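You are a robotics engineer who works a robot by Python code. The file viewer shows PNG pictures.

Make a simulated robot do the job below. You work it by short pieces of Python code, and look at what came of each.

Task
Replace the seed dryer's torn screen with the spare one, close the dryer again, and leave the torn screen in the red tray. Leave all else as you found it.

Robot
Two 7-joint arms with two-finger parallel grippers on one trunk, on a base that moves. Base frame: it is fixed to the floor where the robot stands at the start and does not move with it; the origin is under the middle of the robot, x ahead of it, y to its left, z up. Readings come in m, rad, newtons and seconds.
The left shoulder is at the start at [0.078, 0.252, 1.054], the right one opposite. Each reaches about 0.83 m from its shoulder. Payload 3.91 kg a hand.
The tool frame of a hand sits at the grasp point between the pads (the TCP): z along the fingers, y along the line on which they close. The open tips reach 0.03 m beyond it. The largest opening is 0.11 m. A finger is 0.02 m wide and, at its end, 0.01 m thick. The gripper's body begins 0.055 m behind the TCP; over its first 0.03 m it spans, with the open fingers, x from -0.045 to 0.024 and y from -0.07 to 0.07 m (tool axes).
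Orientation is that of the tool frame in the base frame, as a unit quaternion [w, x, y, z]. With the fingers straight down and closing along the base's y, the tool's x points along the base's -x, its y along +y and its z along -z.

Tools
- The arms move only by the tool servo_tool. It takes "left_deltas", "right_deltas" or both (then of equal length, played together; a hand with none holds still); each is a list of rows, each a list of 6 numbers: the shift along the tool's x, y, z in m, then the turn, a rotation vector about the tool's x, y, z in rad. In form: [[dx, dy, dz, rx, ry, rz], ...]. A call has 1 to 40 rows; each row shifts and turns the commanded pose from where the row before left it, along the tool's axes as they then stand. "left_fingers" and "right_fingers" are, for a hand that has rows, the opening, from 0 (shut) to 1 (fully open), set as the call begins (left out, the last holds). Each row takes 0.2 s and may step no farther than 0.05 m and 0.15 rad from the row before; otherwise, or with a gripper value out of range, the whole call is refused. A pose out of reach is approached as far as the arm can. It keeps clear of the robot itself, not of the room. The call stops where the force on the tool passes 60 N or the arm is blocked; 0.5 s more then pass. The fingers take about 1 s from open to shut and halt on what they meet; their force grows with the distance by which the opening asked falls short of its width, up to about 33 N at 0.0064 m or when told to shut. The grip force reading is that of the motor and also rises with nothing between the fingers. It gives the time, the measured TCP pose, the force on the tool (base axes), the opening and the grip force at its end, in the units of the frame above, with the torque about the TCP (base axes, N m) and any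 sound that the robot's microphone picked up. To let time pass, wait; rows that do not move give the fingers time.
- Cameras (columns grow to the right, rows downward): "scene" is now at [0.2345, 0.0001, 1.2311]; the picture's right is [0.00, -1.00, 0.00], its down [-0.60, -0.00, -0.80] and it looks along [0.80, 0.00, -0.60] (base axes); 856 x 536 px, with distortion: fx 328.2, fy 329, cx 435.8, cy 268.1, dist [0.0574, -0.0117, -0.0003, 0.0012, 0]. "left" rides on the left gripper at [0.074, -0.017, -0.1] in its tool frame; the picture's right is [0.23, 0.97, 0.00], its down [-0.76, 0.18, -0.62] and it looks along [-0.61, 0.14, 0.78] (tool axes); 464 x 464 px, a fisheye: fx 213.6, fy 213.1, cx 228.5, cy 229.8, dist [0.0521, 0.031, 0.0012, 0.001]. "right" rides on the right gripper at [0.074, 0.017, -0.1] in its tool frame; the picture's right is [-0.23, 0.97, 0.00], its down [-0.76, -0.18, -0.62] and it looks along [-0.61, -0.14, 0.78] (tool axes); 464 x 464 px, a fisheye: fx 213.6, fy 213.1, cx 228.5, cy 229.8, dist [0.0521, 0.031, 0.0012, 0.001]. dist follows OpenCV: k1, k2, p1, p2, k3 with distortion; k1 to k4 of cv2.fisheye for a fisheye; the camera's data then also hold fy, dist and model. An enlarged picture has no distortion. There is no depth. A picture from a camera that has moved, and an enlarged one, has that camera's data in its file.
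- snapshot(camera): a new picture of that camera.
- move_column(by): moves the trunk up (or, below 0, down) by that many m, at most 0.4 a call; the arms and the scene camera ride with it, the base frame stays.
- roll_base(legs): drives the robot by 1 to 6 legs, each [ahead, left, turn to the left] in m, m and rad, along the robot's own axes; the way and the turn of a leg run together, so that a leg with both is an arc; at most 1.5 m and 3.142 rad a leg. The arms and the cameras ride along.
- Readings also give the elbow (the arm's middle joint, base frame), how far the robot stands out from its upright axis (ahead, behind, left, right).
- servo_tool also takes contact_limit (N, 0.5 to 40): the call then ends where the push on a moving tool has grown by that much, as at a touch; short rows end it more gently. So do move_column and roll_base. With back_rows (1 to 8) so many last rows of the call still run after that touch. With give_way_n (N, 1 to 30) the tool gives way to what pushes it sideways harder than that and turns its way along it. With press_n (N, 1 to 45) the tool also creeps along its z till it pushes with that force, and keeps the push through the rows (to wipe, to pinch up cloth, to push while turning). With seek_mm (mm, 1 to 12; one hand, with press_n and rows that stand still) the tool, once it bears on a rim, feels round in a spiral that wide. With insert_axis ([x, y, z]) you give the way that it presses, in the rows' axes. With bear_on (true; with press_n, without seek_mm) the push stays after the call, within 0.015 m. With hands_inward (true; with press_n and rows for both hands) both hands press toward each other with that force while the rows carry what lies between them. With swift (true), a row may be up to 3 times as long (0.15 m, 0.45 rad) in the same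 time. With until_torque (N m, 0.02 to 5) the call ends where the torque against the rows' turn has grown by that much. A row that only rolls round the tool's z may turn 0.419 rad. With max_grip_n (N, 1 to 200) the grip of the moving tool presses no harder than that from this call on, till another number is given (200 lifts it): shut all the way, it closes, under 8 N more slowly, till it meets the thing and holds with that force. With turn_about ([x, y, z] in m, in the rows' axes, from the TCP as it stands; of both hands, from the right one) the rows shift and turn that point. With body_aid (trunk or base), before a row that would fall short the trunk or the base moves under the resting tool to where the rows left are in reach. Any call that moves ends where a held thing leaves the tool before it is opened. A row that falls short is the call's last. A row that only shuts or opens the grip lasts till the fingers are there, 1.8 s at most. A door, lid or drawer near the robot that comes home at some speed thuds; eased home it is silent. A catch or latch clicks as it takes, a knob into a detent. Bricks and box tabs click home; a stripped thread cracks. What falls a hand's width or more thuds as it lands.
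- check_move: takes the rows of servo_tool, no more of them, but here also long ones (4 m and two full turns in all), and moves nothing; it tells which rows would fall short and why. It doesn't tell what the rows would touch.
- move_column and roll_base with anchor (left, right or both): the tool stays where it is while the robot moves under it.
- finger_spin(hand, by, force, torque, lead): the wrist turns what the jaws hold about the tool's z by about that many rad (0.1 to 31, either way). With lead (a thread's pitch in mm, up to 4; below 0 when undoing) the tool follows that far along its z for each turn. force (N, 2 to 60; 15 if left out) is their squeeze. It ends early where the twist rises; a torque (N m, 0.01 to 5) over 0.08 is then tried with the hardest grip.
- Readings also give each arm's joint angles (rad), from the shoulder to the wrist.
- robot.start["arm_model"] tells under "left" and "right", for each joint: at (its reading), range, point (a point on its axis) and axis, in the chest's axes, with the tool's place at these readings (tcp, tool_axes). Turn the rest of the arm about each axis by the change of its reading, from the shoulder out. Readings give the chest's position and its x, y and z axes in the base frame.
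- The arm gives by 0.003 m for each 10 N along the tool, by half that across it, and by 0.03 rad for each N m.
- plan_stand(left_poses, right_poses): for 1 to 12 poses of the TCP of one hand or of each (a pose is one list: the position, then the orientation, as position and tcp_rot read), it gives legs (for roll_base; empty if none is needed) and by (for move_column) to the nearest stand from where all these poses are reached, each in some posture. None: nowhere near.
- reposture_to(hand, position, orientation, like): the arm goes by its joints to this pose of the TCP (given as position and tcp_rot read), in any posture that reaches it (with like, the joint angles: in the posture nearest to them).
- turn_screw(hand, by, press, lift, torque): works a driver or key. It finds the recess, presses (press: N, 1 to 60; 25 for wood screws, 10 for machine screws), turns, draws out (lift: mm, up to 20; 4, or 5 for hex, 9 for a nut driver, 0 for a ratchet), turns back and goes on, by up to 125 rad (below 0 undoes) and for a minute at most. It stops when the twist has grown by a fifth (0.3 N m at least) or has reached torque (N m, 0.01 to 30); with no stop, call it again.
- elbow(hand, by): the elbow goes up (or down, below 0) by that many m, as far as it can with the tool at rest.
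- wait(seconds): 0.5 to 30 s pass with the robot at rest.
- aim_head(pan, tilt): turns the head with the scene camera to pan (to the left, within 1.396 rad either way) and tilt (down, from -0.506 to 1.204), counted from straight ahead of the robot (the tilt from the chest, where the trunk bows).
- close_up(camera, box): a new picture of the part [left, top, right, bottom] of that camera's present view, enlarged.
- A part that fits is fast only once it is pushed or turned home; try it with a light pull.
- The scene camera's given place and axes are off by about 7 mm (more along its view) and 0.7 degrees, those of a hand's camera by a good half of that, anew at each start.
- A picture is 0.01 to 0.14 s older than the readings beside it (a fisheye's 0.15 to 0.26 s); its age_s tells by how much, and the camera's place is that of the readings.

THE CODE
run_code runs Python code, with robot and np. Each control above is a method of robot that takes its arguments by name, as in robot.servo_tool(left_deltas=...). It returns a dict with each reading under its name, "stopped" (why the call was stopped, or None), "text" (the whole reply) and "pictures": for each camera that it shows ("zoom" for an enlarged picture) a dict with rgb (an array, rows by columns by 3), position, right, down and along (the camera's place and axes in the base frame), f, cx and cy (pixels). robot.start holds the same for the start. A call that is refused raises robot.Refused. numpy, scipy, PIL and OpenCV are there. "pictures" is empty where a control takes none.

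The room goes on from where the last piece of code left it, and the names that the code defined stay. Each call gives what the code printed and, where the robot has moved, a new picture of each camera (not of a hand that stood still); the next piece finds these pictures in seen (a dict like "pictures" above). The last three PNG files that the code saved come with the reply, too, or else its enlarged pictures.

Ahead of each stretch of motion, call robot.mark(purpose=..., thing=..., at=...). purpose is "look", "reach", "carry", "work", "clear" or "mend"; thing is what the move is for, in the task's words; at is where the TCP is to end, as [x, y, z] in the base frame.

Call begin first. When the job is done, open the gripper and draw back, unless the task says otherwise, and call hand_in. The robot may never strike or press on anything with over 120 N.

Request:
begin()

```text
The code runs in /workdir/runs/start0.
time: 0.0
left_position: [0.5023, 0.1732, 1.0099]
left_tcp_rot: [0.0, -0.001, 1.0, 0.0]
left_contact_force: [0.7, 0.3, 0.0]
left_wrist_torque: [0.0, 0.0, 0.04]
left_gripper_width: 0.11
left_gripper_force: 0.1
left_joint angles: [2.222, 0.625, -1.23, 1.756, -1.429, 1.937, -1.972]
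left_elbow: [0.3605, 0.4199, 1.0863]
right_position: [0.3441, -0.1271, 1.026]
right_tcp_rot: [0.0, 0.0, 1.0, 0.0]
right_contact_force: [-0.1, 0.3, -0.9]
right_wrist_torque: [-0.01, 0.02, 0.0]
right_gripper_width: 0.11
right_gripper_force: 0.1
right_joint angles: [2.155, 0.531, -0.995, 2.238, -1.175, 2.011, -1.342]
right_elbow: [0.3769, -0.4015, 1.0721]
trunk travel left (down, up): [-0.316, 0.198]
robot x, y, heading: [0.0017, 0.0044, -0.001]
stands out: [0.551, 0.313, 0.498, 0.474]
chest position: [0.0612, -0.0, 1.0649]
chest axes: [[0.8411, 0.0, -0.5408], [0.0, 1.0, 0.0], [0.5408, 0.0, 0.8411]]
head pan, tilt: [0.002, 0.644]
at 0 s; pictures: scene, right, left
```

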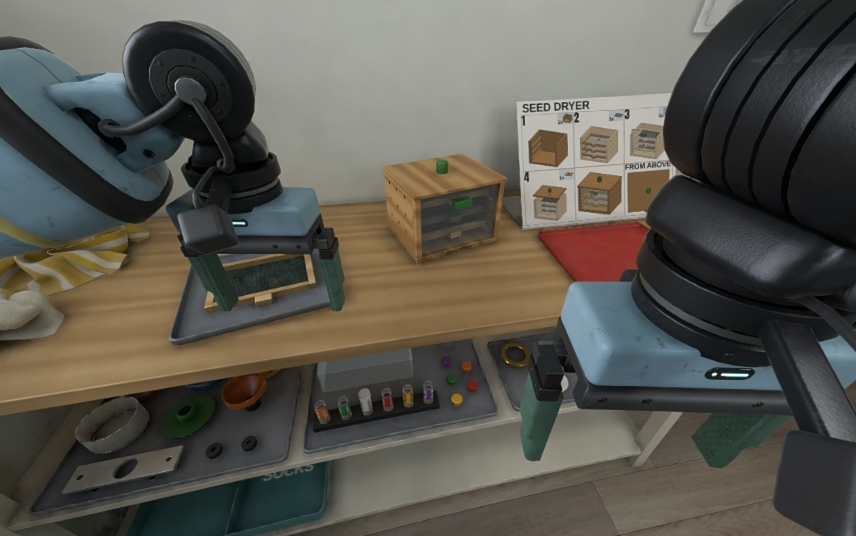

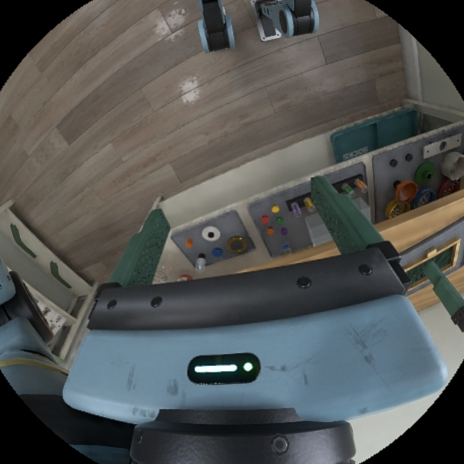

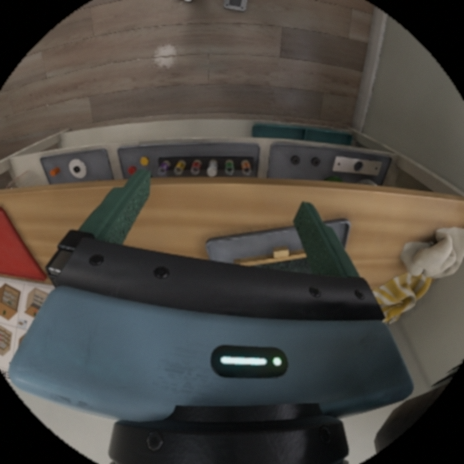

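```python
from PIL import Image
import json
def save(p,name):
    Image.fromarray(p['rgb']).save(name)
def zoom(cam,box,name):
    r=robot.close_up(camera=cam,box=box)
    p=r['pictures']['zoom']; save(p,name); return p
z1=zoom('scene',[505,85,685,235],'z1.png')
z2=zoom('scene',[370,140,520,275],'z2.png')
z3=zoom('scene',[160,220,360,350],'z3.png')
print({k:v for k,v in z2.items() if k!='rgb'}, z2['rgb'].shape)
print({k:(v if k!='pictures' else None) for k,v in robot.start.items() if k!='text'})
print({k:v for k,v in robot.start['pictures']['scene'].items() if k!='rgb'})
```

```text
{'position': array([2.3450e-01, 1.0000e-04, 1.2311e+00]), 'right': array([ 0.0014, -1.    ,  0.    ]), 'down': array([-0.6002, -0.0008, -0.7999]), 'along': array([ 0.7999,  0.0011, -0.6002]), 'f': 1318.3, 'cx': 391.4, 'cy': 508.7, 'age_s': 0.031} (537, 856, 3)
{'stopped': None, 'time': 0.0, 'left_position': [0.5023, 0.1732, 1.0099], 'left_tcp_rot': [0.0, -0.001, 1.0, 0.0], 'left_contact_force': [0.7, 0.3, 0.0], 'left_wrist_torque': [0.0, 0.0, 0.04], 'left_gripper_width': 0.11, 'left_gripper_force': 0.1, 'left_joint angles': [2.222, 0.625, -1.23, 1.756, -1.429, 1.937, -1.972], 'left_elbow': [0.3605, 0.4199, 1.0863], 'right_position': [0.3441, -0.1271, 1.026], 'right_tcp_rot': [0.0, 0.0, 1.0, 0.0], 'right_contact_force': [-0.1, 0.3, -0.9], 'right_wrist_torque': [-0.01, 0.02, 0.0], 'right_gripper_width': 0.11, 'right_gripper_force': 0.1, 'right_joint angles': [2.155, 0.531, -0.995, 2.238, -1.175, 2.011, -1.342], 'right_elbow': [0.3769, -0.4015, 1.0721], 'trunk travel left (down, up)': [-0.316, 0.198], 'robot x, y, heading': [0.0017, 0.0044, -0.001], 'stands out': [0.551, 0.313, 0.498, 0.474], 'chest position': [0.0612, -0.0, 1.0649], 'chest axes': [[0.8411, 0.0, -0.5408], [0.0, 1.0, 0.0], [0.5408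, 0.0, 0.8411]], 'head pan, tilt': [0.002, 0.644], 'pictures': None, 'arm_model': {'left': {'at': [2.22093, 0.62535, -1.23063, 1.75615, -1.4289, 1.93679, -1.97292], 'range': [[-1.15192, 2.96706], [-0.40143, 2.56563], [-2.56563, 2.56563], [0.03491, 2.51327], [-2.86234, 2.86234], [-2.00713, 2.00713], [-3.00197, 3.00197]], 'point': [[0.02, 0.182, 0.0], [0.02, 0.252, 0.0], [0.0844, 0.3104, 0.049], [0.2419, 0.4239, 0.1813], [0.2735, 0.3525, 0.2481], [0.2974, 0.173, 0.3524], [0.3271, 0.173, 0.3061]], 'axis': [[0.0, -1.0, 0.0], [-0.6053, 0.0, 0.796], [-0.6454, -0.5854, -0.4908], [0.7261, -0.2706, -0.6321], [-0.1143, 0.8591, -0.499], [0.7739, 0.3919, 0.4974], [-0.5407, 0.0001, 0.8412]], 'slides': [False, False, False, False, False, False, False], 'tcp': [0.4001, 0.173, 0.1925], 'tool_axes': [[-0.8412, -0.0006, -0.5407], [-0.0004, 1.0, -0.0004], [0.5407, -0.0001, -0.8412]]}, 'right': {'at': [2.15583, 0.53145, -0.99554, 2.23769, -1.1753, 2.00992, -1.34268], 'range': [[-1.15192, 2.96706], [-0.40143, 2.56563], [-2.56563, 2.56563], [0.03491, 2.51327], [-2.86234, 2.86234], [-2.00713, 2.00713], [-3.00197, 3.00197]], 'point': [[0.02, -0.182, 0.0], [0.02, -0.252, 0.0], [0.0918, -0.3026, 0.0475], [0.2608, -0.3989, 0.1791], [0.2392, -0.3108, 0.2273], [0.1553, -0.1266, 0.2788], [0.185, -0.1266, 0.2325]], 'axis': [[0.0, -1.0, 0.0], [0.5522, 0.0, -0.8337], [0.7187, -0.5068, 0.4761], [-0.6932, -0.469, 0.5473], [-0.402, 0.8818, 0.2464], [-0.8191, -0.2261, -0.5273], [0.5414, -0.0004, -0.8408]], 'slides': [False, False, False, False, False, False, False], 'tcp': [0.2581, -0.1266, 0.119], 'tool_axes': [[-0.8408, 0.0, -0.5414], [0.0002, 1.0, -0.0003], [0.5414, -0.0004, -0.8408]]}}}
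{'position': array([2.3450e-01, 1.0000e-04, 1.2311e+00]), 'right': array([ 0.0014, -1.    ,  0.    ]), 'down': array([-0.6002, -0.0008, -0.7999]), 'along': array([ 0.7999,  0.0011, -0.6002]), 'f': 328.2, 'cx': 435.8, 'cy': 268.1, 'fy': 329.0, 'dist': array([ 0.0574, -0.0117, -0.0003,  0.0012,  0.    ]), 'model': 'radial', 'age_s': 0.031}
at 0 s; pictures: z1.png, z2.png, z3.png
```

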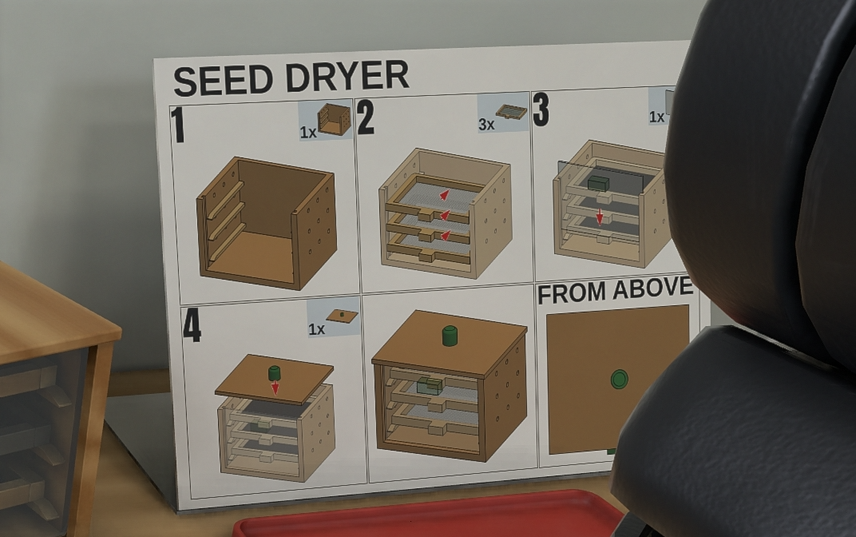

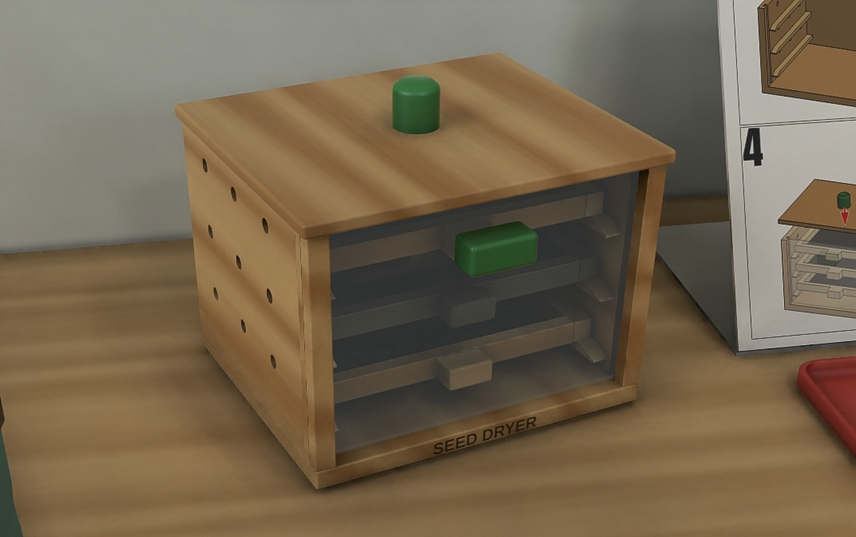

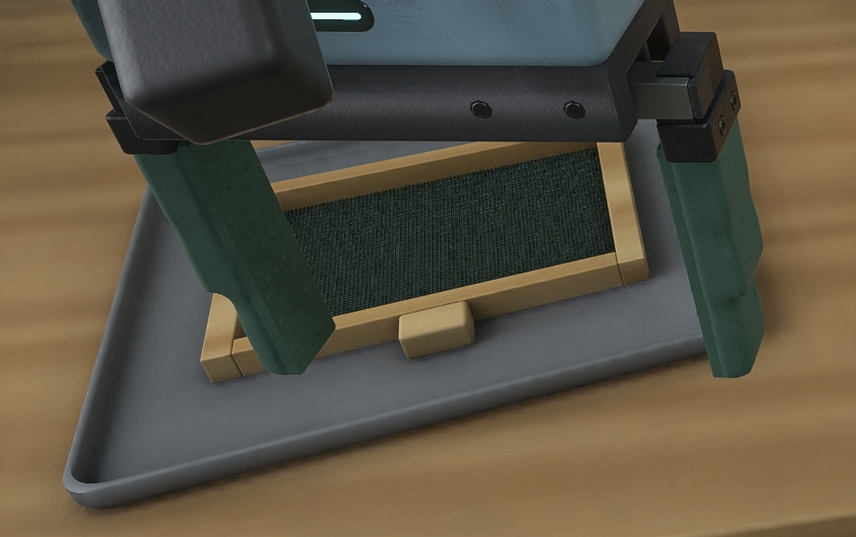

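```python
z1=zoom('scene',[570,105,680,170],'z1.png')
z2=zoom('scene',[410,180,510,265],'z2.png')
z3=zoom('scene',[520,160,675,230],'z3.png')
```

```text
at 0 s; pictures: z1.png, z2.png, z3.png
```

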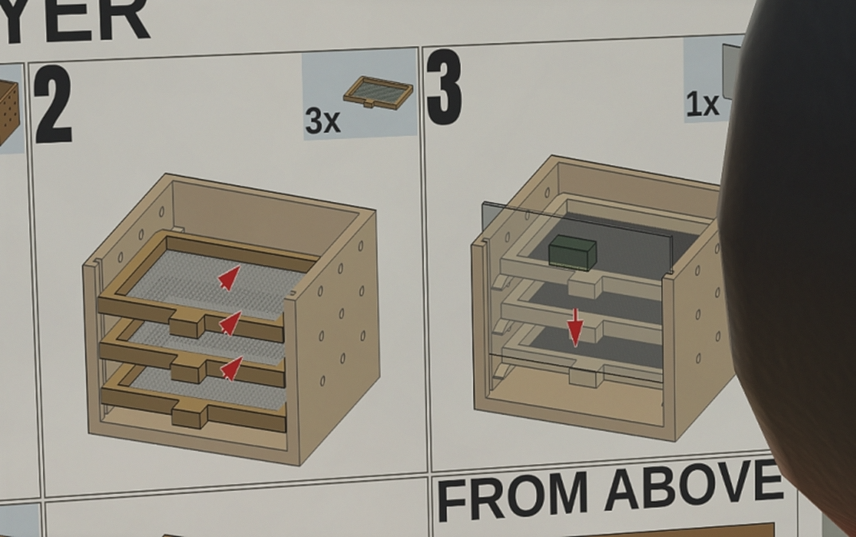

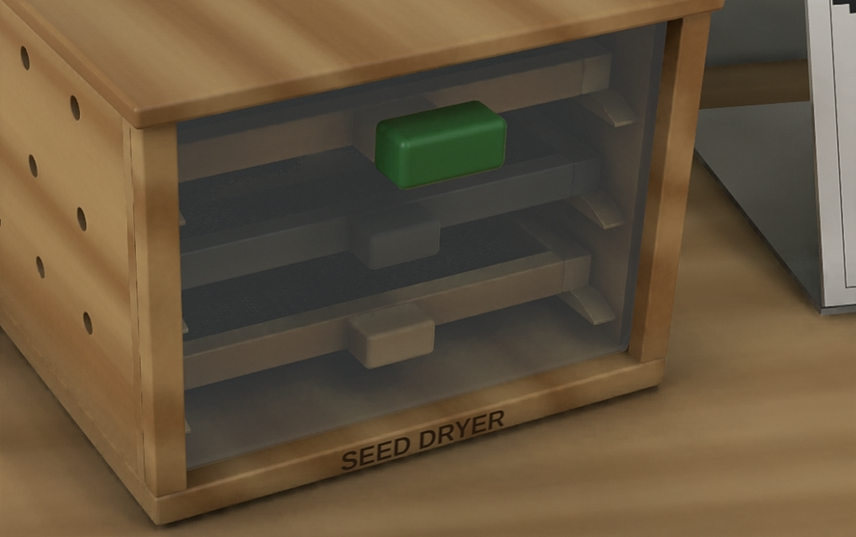

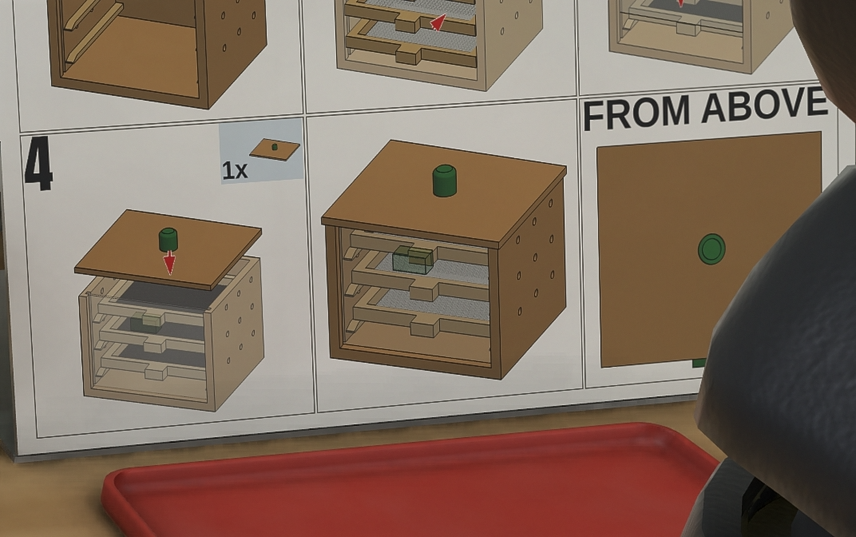

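```python
import cv2
from scipy.spatial.transform import Rotation as Rot
np.set_printoptions(precision=4,suppress=True,linewidth=150)
def camR(p): return np.array([p['right'],p['down'],p['along']],float).T
def Kmat(p): return np.array([[p['f'],0,p['cx']],[0,p.get('fy',p['f']),p['cy']],[0,0,1]],float)
def ray(p,u,v):
    pt=np.array([[[u,v]]],float)
    m=p.get('model')
    if m=='fisheye': n=cv2.fisheye.undistortPoints(pt,Kmat(p),np.array(p['dist'],float)[:4])[0,0]
    elif m: n=cv2.undistortPoints(pt,Kmat(p),np.array(p['dist'],float))[0,0]
    else: n=np.array([(u-p['cx'])/p['f'],(v-p['cy'])/p.get('fy',p['f'])])
    d=camR(p)@np.array([n[0],n[1],1.]); return np.array(p['position'],float),d/np.linalg.norm(d)
def proj(p,X):
    X=np.atleast_2d(np.array(X,float)); c=(X-np.array(p['position']))@camR(p)
    m=p.get('model')
    if m=='fisheye': return cv2.fisheye.projectPoints(c.reshape(-1,1,3),np.zeros(3),np.zeros(3),Kmat(p),np.array(p['dist'],float)[:4])[0].reshape(-1,2)
    d=np.array(p['dist'],float) if m else np.zeros(5)
    return cv2.projectPoints(c.reshape(-1,1,3),np.zeros(3),np.zeros(3),Kmat(p),d)[0].reshape(-1,2)
def onz(p,u,v,z):
    o,d=ray(p,u,v); return o+d*(z-o[2])/d[2]
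def tri(*obs):
    A=np.zeros((3,3));b=np.zeros(3);rs=[ray(*o) for o in obs]
    for o,d in rs:
        M=np.eye(3)-np.outer(d,d);A+=M;b+=M@o
    X=np.linalg.solve(A,b)
    return X,[round(float(np.linalg.norm(np.cross(X-o,d))),4) for o,d in rs]
S0=robot.start['pictures']['scene'];L0=robot.start['pictures']['left'];R0=robot.start['pictures']['right']
print({k:v for k,v in L0.items() if k!='rgb'})
zl=zoom('left',[190,190,370,290],'z1.png')
zl2=zoom('left',[0,170,120,330],'z2.png')
zr=zoom('right',[370,180,464,330],'z3.png')
for z in (zl,zl2,zr): print({k:v for k,v in z.items() if k!='rgb'},z['rgb'].shape)
```

```text
{'position': array([0.428 , 0.1542, 1.1103]), 'right': array([-0.2272,  0.9738,  0.0002]), 'down': array([0.7624, 0.1778, 0.6223]), 'along': array([ 0.6059,  0.1415, -0.7829]), 'f': 213.6, 'cx': 228.5, 'cy': 229.8, 'fy': 213.1, 'dist': array([0.0521, 0.031 , 0.0012, 0.001 ]), 'model': 'fisheye', 'age_s': 0.259}
{'position': array([0.428 , 0.1542, 1.1103]), 'right': array([-0.2272,  0.9738,  0.0002]), 'down': array([0.7624, 0.1778, 0.6223]), 'along': array([ 0.6059,  0.1415, -0.7829]), 'f': 485.0, 'cx': 90.0, 'cy': 204.2, 'age_s': 0.259} (464, 464, 3)
{'position': array([0.428 , 0.1542, 1.1103]), 'right': array([-0.2272,  0.9738,  0.0002]), 'down': array([0.7624, 0.1778, 0.6223]), 'along': array([ 0.6059,  0.1415, -0.7829]), 'f': 411.1, 'cx': 681.2, 'cy': 167.9, 'age_s': 0.259} (464, 464, 3)
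{'position': array([ 0.2679, -0.1099,  1.1242]), 'right': array([0.2268, 0.9739, 0.0003]), 'down': array([ 0.7605, -0.1773,  0.6246]), 'along': array([ 0.6084, -0.1415, -0.7809]), 'f': 427.8, 'cx': -300.2, 'cy': 147.9, 'age_s': 0.174} (464, 464, 3)
at 0 s; pictures: z1.png, z2.png, z3.png
```

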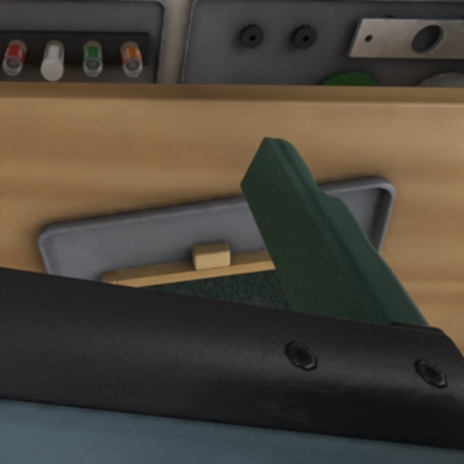

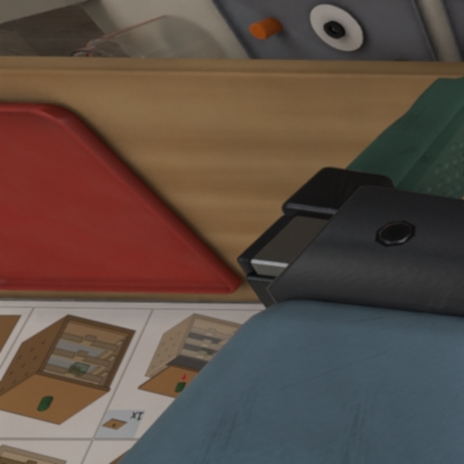

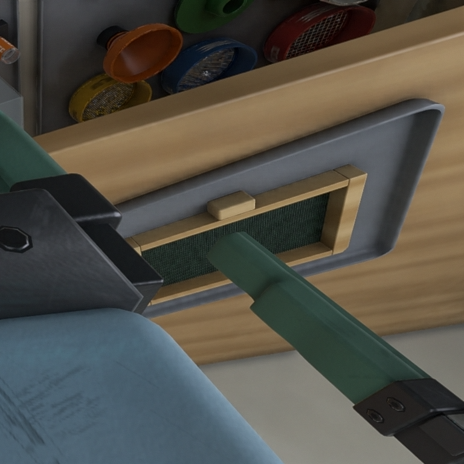

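```python
a=zoom('scene',[195,245,335,325],'z1.png')
b=zoom('left',[230,225,310,285],'z2.png')
c=zoom('right',[395,225,464,295],'z3.png')
def up(name,k=2):
    im=Image.open(name); im.resize((im.width*k,im.height*k),Image.BICUBIC).save(name)
up('z2.png');up('z3.png');up('z1.png')
```

```text
at 0 s; pictures: z2.png, z3.png, z1.png
```

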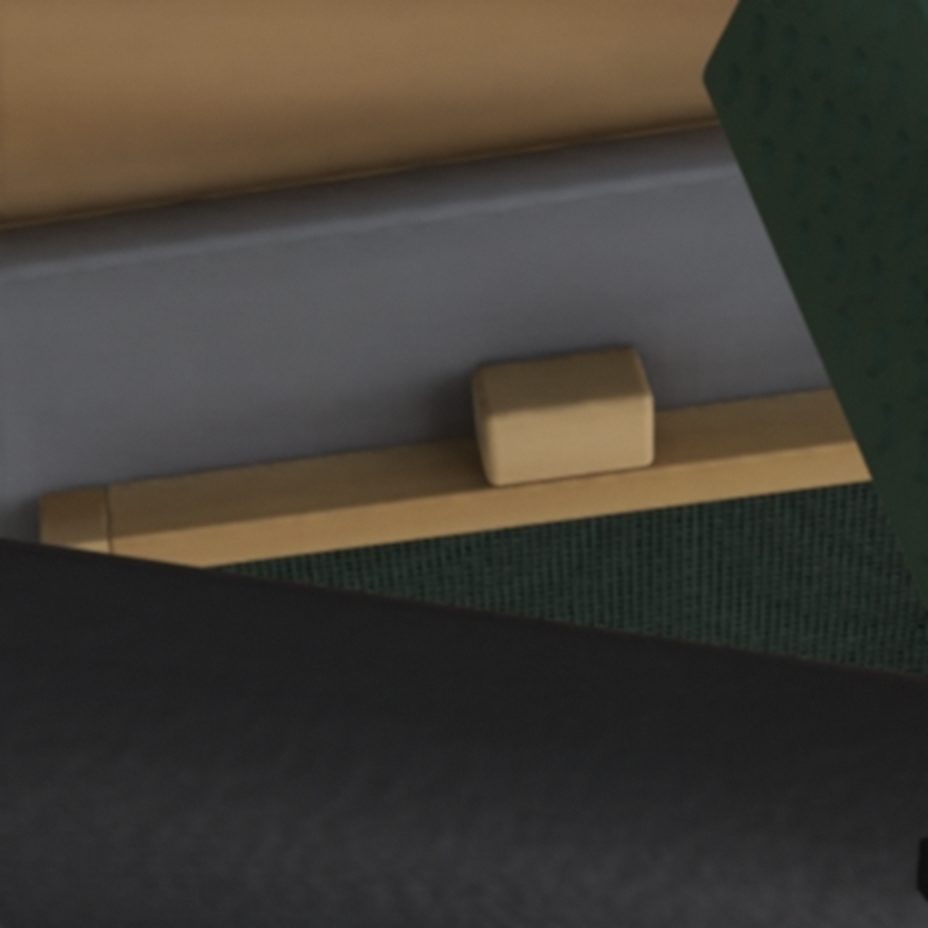

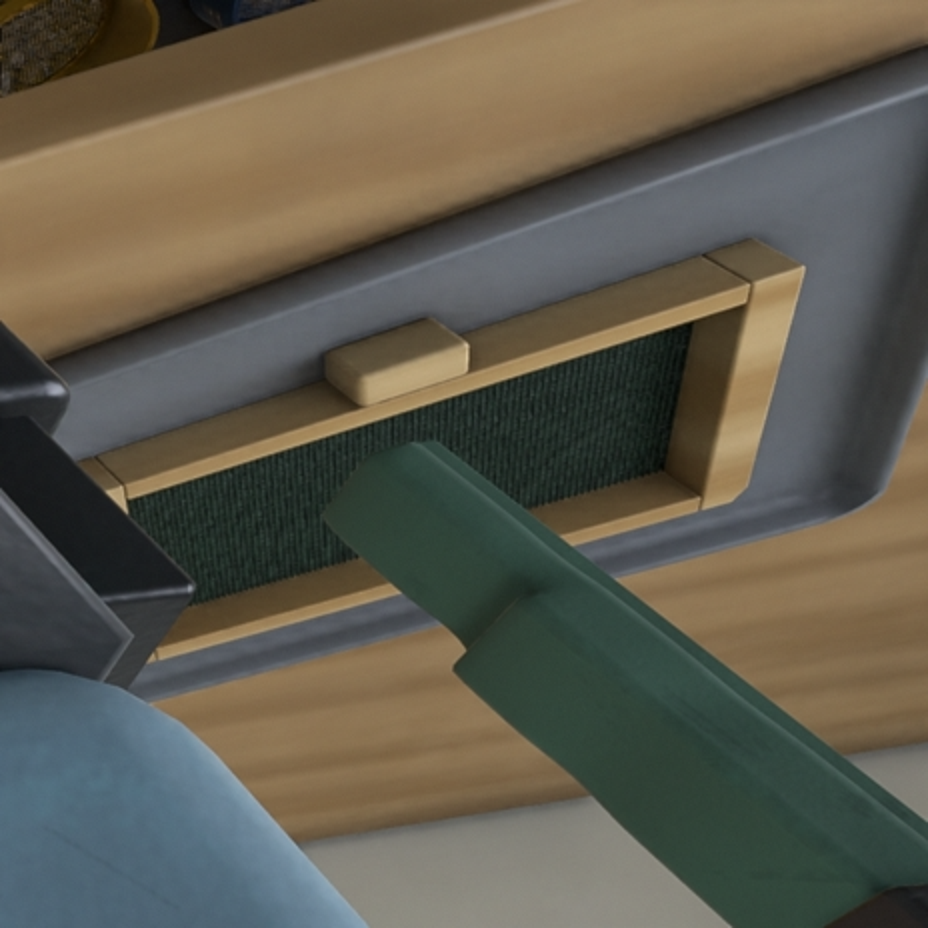

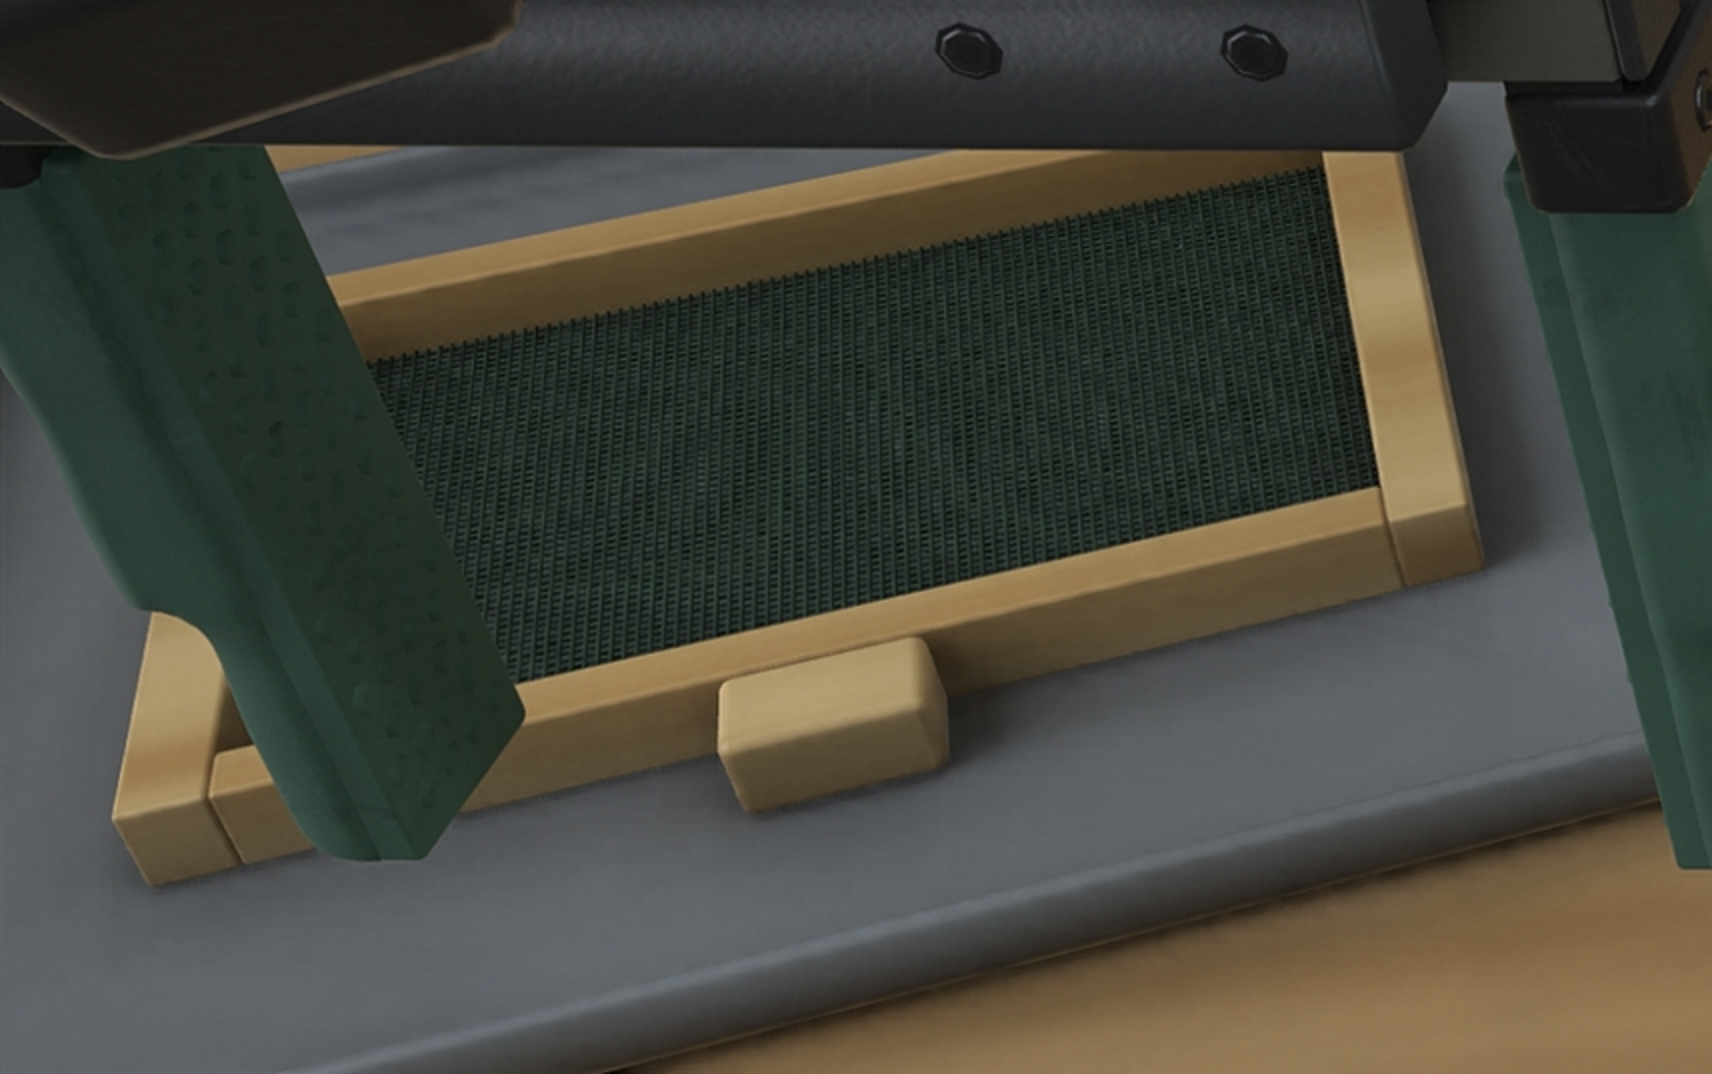

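```python
def h(p,u,v,k=2): return (p,(u+.5)/k-.5,(v+.5)/k-.5)
print(tri(h(a,1390,525),h(b,111,541),h(c,126,486)))
print(tri(h(a,1406,586),h(b,107,486),h(c,98,457)))
print(tri(h(b,111,541),h(c,126,486)),tri(h(a,1390,525),h(b,111,541)),tri(h(a,1390,525),h(c,126,486)))
print(tri(h(a,209,797),h(c,750,284)))
print(tri(h(a,242,863),h(c,705,255)))
print(tri(h(a,113,818),h(c,805,266)))
```

```text
(array([0.6941, 0.2336, 0.8544]), [0.0062, 0.0039, 0.0029])
(array([0.6939, 0.2336, 0.8428]), [0.0058, 0.0037, 0.0027])
(array([0.6969, 0.2375, 0.8544]), [0.0012, 0.0012]) (array([0.7382, 0.2511, 0.8134]), [0.0, 0.0]) (array([0.6712, 0.2168, 0.8705]), [0.0012, 0.0012])
(array([0.6187, 0.3508, 0.8681]), [0.0003, 0.0003])
(array([0.6178, 0.3505, 0.8573]), [0.0001, 0.0001])
(array([0.6146, 0.3608, 0.8681]), [0.0, 0.0])
at 0 s; pictures: none, as the robot has not moved
```

```python
D0=zoom('scene',[375,148,515,268],'z1.png'); up('z1.png')
D1=zoom('scene',[405,175,515,268],'z2.png'); up('z2.png')
for n,(u,v) in dict(FL=(417,263),FR=(496,241),BL=(388,226),edgeL=(0,404),edgeM=(300,357),edgeR=(555,318),red1=(540,234),red2=(642,222),red3=(572,281),grey1=(172,343),grey2=(192,265),backL=(150,219),backR=(385,202),man=(523,229),cloth=(62,318),cloth2=(148,235)).items():
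    print(n,onz(S0,u,v,0.84))
```

```text
FL [0.7729 0.039  0.84  ]
FR [ 0.856  -0.1329  0.84  ]
BL [0.9227 0.1152 0.84  ]
edgeL [0.4764 0.538  0.84  ]
edgeM [0.5416 0.1972 0.84  ]
edgeR [ 0.62   -0.1946  0.84  ]
red1 [ 0.8855 -0.237   0.84  ]
red2 [ 0.9383 -0.4884  0.84  ]
red3 [ 0.716  -0.2536  0.84  ]
grey1 [0.5698 0.3935 0.84  ]
grey2 [0.765  0.4791 0.84  ]
backL [0.9485 0.6812 0.84  ]
backR [1.052  0.1384 0.84  ]
man [ 0.9083 -0.2033  0.84  ]
cloth [0.6231 0.5942 0.84  ]
cloth2 [0.876  0.6366 0.84  ]
at 0 s; pictures: z1.png, z2.png
```

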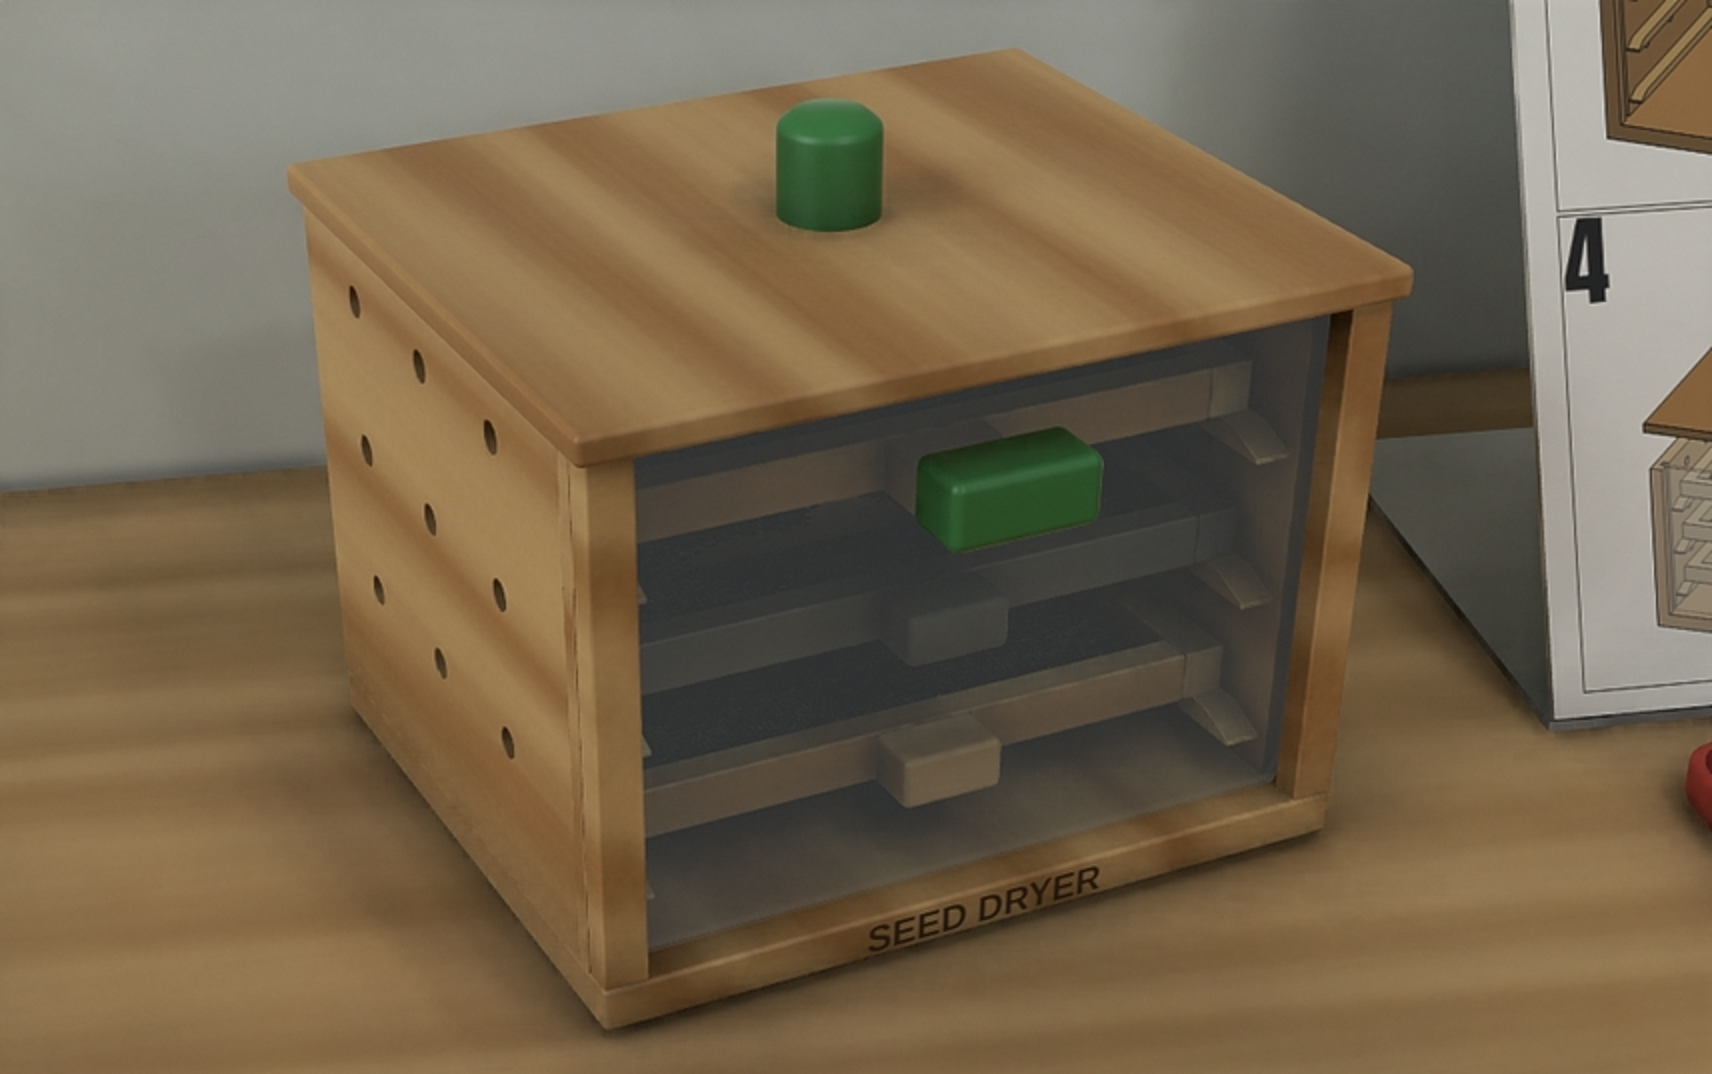

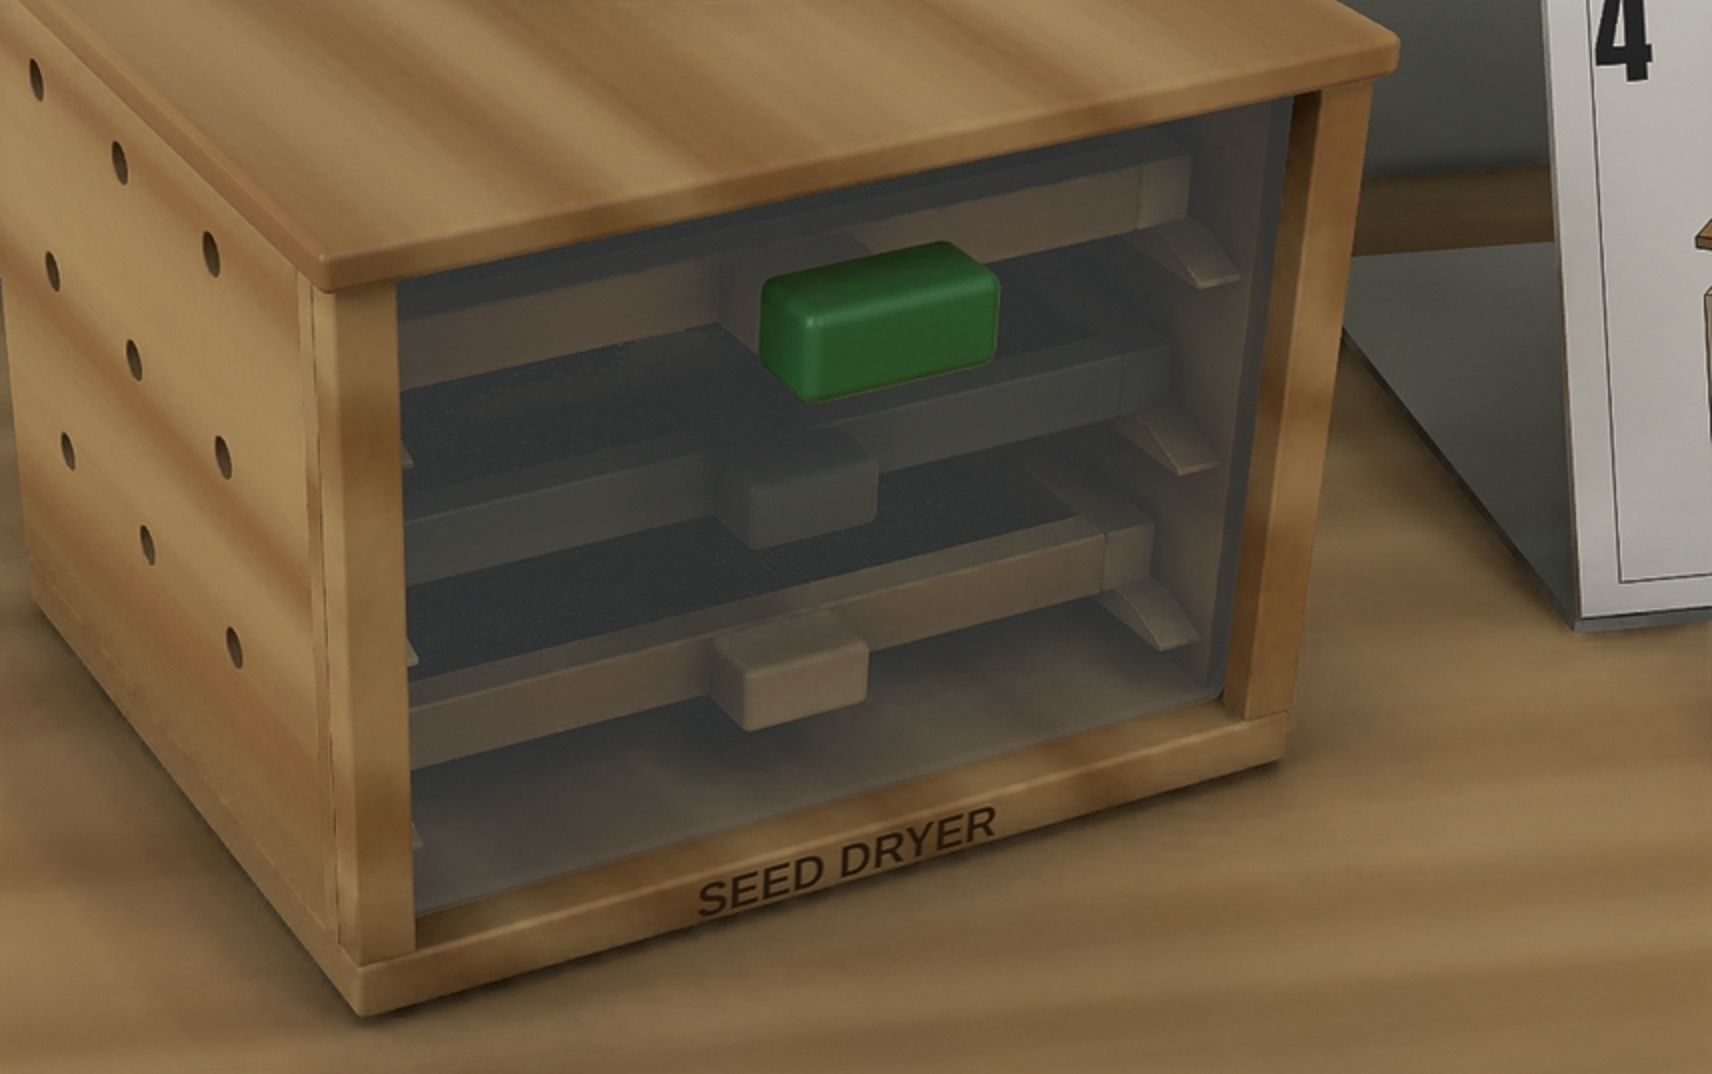

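```python
from scipy.optimize import least_squares
def Rz(a): return Rot.from_euler('z',a).as_matrix()
def adj(p,rv=np.zeros(3),t=np.zeros(3)):
    q=dict(p);R=camR(p)@Rot.from_rotvec(rv).as_matrix()
    q['right'],q['down'],q['along']=R.T;q['position']=np.array(p['position'])+camR(p)@t;return q
ZT=0.84
def mdl(x):
    ox,oy,yaw,W,Dp,H,tb,ov,ovf,ovb=x[:10]
    P=[(0,W/2,0),(0,-W/2,0),(Dp,W/2,0),(0,W/2,tb),(0,-W/2,tb),(-ovf,W/2+ov,H),(-ovf,-W/2-ov,H),(Dp+ovb,W/2+ov,H),(Dp+ovb,-W/2-ov,H)]
    return np.array(P)@Rz(yaw).T+[ox,oy,ZT]
uv=(np.array([(607,1031),(1323,830),(349,705),(604,990),(1328,795),(577,440),(1414,268),(287,166),(1018,47)])+.5)/2-.5
def res(x):
    return np.r_[(proj(adj(D0,x[10:13]),mdl(x))-uv).ravel(),x[10:13]/0.01,(x[7]-x[8])/0.001,(x[7]-x[9])/0.001]
s=least_squares(res,[.81,-.05,.45,.19,.16,.14,.008,.003,.003,.003,0,0,0]);print(s.x,s.fun)
xd=s.x
def loc(p,u,v,axis,val,O=None,yaw=None):
    o,d=ray(p,u,v);R=Rz(yaw);o=R.T@(o-O);d=R.T@d
    return o+d*(val-o[axis])/d[axis]
O=np.array([xd[0],xd[1],ZT]);yw=xd[2]
Da=adj(D0,xd[10:13]);Db=adj(D1,xd[10:13])
print('knob base',loc(*h(Da,829,208),2,xd[5],O,yw),'L',loc(*h(Da,777,208),2,xd[5],O,yw),'R',loc(*h(Da,882,208),2,xd[5],O,yw),'top',loc(*h(Da,830,118),0,xd[4]/2,O,yw))
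print('post inner R',loc(*h(Db,1246,718),0,0,O,yw),'post back',loc(*h(Db,1224,702),2,xd[6],O,yw),'post inner L',loc(*h(Db,415,950),0,0,O,yw),'pane bottom',loc(*h(Db,820,803),2,xd[6],O,yw))
for n,(u,v) in dict(h_top=(905,295),h_bot=(903,380),h_back=(855,259),t1top=(808,660),t1bot=(808,716),t1back=(772,622),t2top=(815,474),t2bot=(815,533)).items(): print(n,loc(*h(Db,u,v),1,0,O,yw))
for n,(u,v) in dict(s1top=(1152,522),s1bot=(1149,576),s2top=(1170,347),s2bot=(1166,402),s3top=(1190,156),s3bot=(1185,218),r1=(1199,640),r2=(1216,465),r3=(1239,279)).items(): print(n,loc(*h(Db,u,v),1,-xd[3]/2+.011,O,yw))
print('wheels',onz(R0,216,50,0.05),onz(R0,303,36,0.05))
print('shelf low',tri((S0,323,518),(L0,253,126)),tri((S0,323,518),(R0,332,134)))
```

```text
[ 0.8248 -0.0501  0.4659  0.1964  0.1678  0.1458  0.0109  0.0026  0.0026  0.0024  0.0083  0.0021 -0.0028] [-0.4713  0.4452 -0.1242 -0.2498  0.7148 -0.2913  0.2992  1.2884 -0.1494 -1.3913 -0.0956 -0.5851  0.1027  0.7121 -0.1485 -0.5727 -0.0488  0.5633
  0.8266  0.2108 -0.2811  0.0224  0.2207]
knob base [ 0.0879 -0.0021  0.1458] L [0.0932 0.0087 0.1458] R [ 0.0825 -0.0131  0.1458] top [0.0839 0.0001 0.1682]
post inner R [ 0.     -0.088   0.0121] post back [ 0.0086 -0.0889  0.0109] post inner L [0.     0.0873 0.0117] pane bottom [ 0.0115 -0.0007  0.0109]
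h_top [-0.0089  0.      0.1214]
h_bot [-0.0098 -0.      0.1065]
h_back [0.0075 0.     0.1211]
t1top [0.017  0.     0.0387]
t1bot [0.0161 0.     0.0274]
t1back [0.0306 0.     0.0397]
t2top [0.0175 0.     0.0763]
t2bot [ 0.0166 -0.      0.065 ]
s1top [ 0.0355 -0.0872  0.0375]
s1bot [ 0.0346 -0.0872  0.026 ]
s2top [ 0.0356 -0.0872  0.0745]
s2bot [ 0.035  -0.0872  0.0633]
s3top [ 0.0356 -0.0872  0.1126]
s3bot [ 0.0351 -0.0872  0.1007]
r1 [ 0.0164 -0.0872  0.021 ]
r2 [ 0.0174 -0.0872  0.0582]
r3 [ 0.0169 -0.0872  0.096 ]
wheels [ 0.1174 -0.1302  0.05  ] [0.1236 0.2571 0.05  ]
shelf low (array([0.589 , 0.3189, 0.0724]), [0.0096, 0.0096]) (array([0.5373, 0.2774, 0.2448]), [0.0063, 0.0063])
at 0 s; pictures: none, as the robot has not moved
```

```python
AM=robot.start['arm_model']
def fk(hand,q,full=False):
    m=AM[hand];R=np.eye(3);t=np.zeros(3);pts=[]
    for i in range(7):
        p=np.array(m['point'][i]);ax=np.array(m['axis'][i]);ax=ax/np.linalg.norm(ax)
        pts.append(R@p+t)
        Ri=Rot.from_rotvec(ax*(q[i]-m['at'][i])).as_matrix()
        t=R@(p-Ri@p)+t;R=R@Ri
    P=R@np.array(m['tcp'])+t;T=R@np.array(m['tool_axes']).T
    return (P,T,pts) if full else (P,T)
st=robot.start
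Cp=np.array(st['chest position']);CR=np.array(st['chest axes']).T
for hd in('left','right'):
    P,T=fk(hd,st[hd+'_joint angles']);print(Cp+CR@P,(CR@T).round(2).tolist())
def ori(yaw,pitch,camup=False):
    z=np.array([np.cos(pitch),0,-np.sin(pitch)]);y=np.array([0,-1. if camup else 1.,0]);x=np.cross(y,z)
    return Rz(yaw)@np.array([x,y,z]).T
def quat(R):
    q=Rot.from_matrix(R).as_quat();return [float(q[3]),float(q[0]),float(q[1]),float(q[2])]
def ik(hand,P,T,Cp,CR,q0=None,tries=6):
    m=AM[hand];rg=np.array(m['range']);mid=rg.mean(1);hw=(rg[:,1]-rg[:,0])/2
    Pl=CR.T@(P-Cp);Tl=CR.T@T;best=None;rs=np.random.RandomState(0)
    for k in range(tries):
        qi=np.clip(np.array(q0 if q0 is not None else m['at']),rg[:,0]+.01,rg[:,1]-.01) if k==0 else mid+hw*rs.uniform(-.6,.6,7)
        def f(q):
            p,t=fk(hand,q);return np.r_[(p-Pl)*100,Rot.from_matrix(t@Tl.T).as_rotvec()*30,0.3*((q-mid)/hw)**3]
        s=least_squares(f,qi,bounds=(rg[:,0],rg[:,1]),max_nfev=60)
        if best is None or s.cost<best.cost-1e-4:best=s
    q=best.x;return q,np.linalg.norm(best.fun[:6]),(hw-abs(q-mid)).min()
def chest(b,dz=0):
    return Rz(b[2])@Cp+[b[0],b[1],dz],Rz(b[2])@CR
def W(l): return O+Rz(yw)@np.array(l)
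th=np.radians(40)
import time;t0=time.time()
for b in [(0.2,-0.05,0.2)]:
  cp,cr=chest(b)
  for hd in('left','right'):
    for cu in (False,True):
      print(b,hd,'camup',cu)
      for n,P,T in [('knob',W([.07,0,.175]),ori(yw,np.radians(55),cu)),('pane',W([-.02,0,.13]),ori(yw,th,cu)),('paneup',W([-.02,0,.28]),ori(yw,th,cu)),('tab',W([0,0,.09]),ori(yw,th,cu)),('tabout',W([-.17,0,.09]),ori(yw,th,cu)),('spare',np.array([.635,.285,.87]),ori(.37,th,cu)),('red',np.array([.74,-.38,.87]),ori(.1,th,cu))]:
        q,e,mg=ik(hd,P,T,cp,cr,tries=2);print('  ',n,q.round(2),round(e,3),round(mg,2))
print(time.time()-t0)
```

```text
[0.5019 0.1729 1.0111] [[-1.0, -0.0, 0.0], [-0.0, 1.0, -0.0], [-0.0, -0.0, -1.0]]
[ 0.3425 -0.1267  1.0253] [[-1.0, -0.0, 0.0], [-0.0, 1.0, -0.0], [-0.0, -0.0, -1.0]]
(0.2, -0.05, 0.2) left camup False
   knob [ 2.37 -0.4  -1.56  0.51  1.18 -1.47  1.18] 0.479 0.0
   pane [ 2.29 -0.27 -1.63  1.19  0.88 -1.66  1.7 ] 0.005 0.13
   paneup [ 2.57 -0.32 -1.52  0.98  1.08 -1.7   1.47] 0.007 0.08
   tab [ 2.17 -0.27 -1.61  1.14  0.74 -1.63  1.66] 0.005 0.13
   tabout [ 2.22 -0.4  -1.63  1.48  0.89 -1.94  2.03] 0.039 0.0
   spare [ 1.64  0.98 -1.27  2.43  0.43 -1.64  1.47] 0.011 0.08
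   red [ 1.88 -0.4  -1.57  1.34  0.42 -1.35  1.58] 17.299 0.0
(0.2, -0.05, 0.2) left camup True
   knob [ 2.97 -0.23 -2.57  1.65 -2.66  0.26 -3.  ] 22.849 0.0
   pane [ 2.97 -0.4  -2.57  1.83 -2.49  0.68 -3.  ] 18.895 0.0
   paneup [-0.55  2.57  1.57  2.03 -2.03  1.32  1.64] 23.761 0.0
   tab [ 2.97 -0.4  -2.57  1.86 -2.47  0.68 -3.  ] 18.112 0.0
   tabout [ 2.97 -0.4  -2.26  2.13 -2.25  1.05 -3.  ] 18.854 0.0
   spare [-0.58  2.28  0.86  2.43  0.56 -1.35 -1.15] 0.006 0.08
   red [ 1.88 -0.4  -1.57  1.34 -2.72  1.35  1.58] 17.301 0.0
(0.2, -0.05, 0.2) right camup False
   knob [ 2.21  0.44 -1.32  1.43  1.19 -1.39  0.71] 0.001 0.62
   pane [ 2.01  0.72 -1.3   2.04  0.82 -1.33  1.06] 0.001 0.47
   paneup [ 2.32  0.65 -1.2   1.88  1.14 -1.47  0.93] 0.001 0.54
   tab [ 1.9   0.68 -1.29  1.97  0.72 -1.27  1.03] 0.001 0.54
   tabout [ 1.74  0.91 -1.13  2.51  0.72 -1.53  1.18] 2.016 0.0
   spare [ 1.92 -0.4  -1.57  1.32  0.48 -1.57  1.53] 0.288 0.0
   red [ 0.    1.27  0.48  2.37  0.68 -1.05  0.88] 0.005 0.15
(0.2, -0.05, 0.2) right camup True
   knob [ 2.29  0.45 -1.44  1.43 -1.87  1.32  0.74] 0.001 0.68
   pane [ 2.12  0.74 -1.42  2.04 -2.29  1.26  1.12] 0.002 0.47
   paneup [ 2.37  0.66 -1.27  1.88 -1.98  1.43  0.95] 0.001 0.58
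   tab [ 2.05  0.71 -1.46  1.97 -2.38  1.19  1.12] 0.003 0.48
   tabout [ 1.9   0.95 -1.31  2.51 -2.4   1.45  1.26] 2.017 0.0
   spare [ 1.93 -0.4  -1.58  1.32 -2.65  1.56  1.54] 0.292 0.0
   red [ 0.61  1.88 -0.46  2.37  0.42 -0.7  -1.57] 0.005 0.15
4.710163354873657
at 0 s; pictures: none, as the robot has not moved
```

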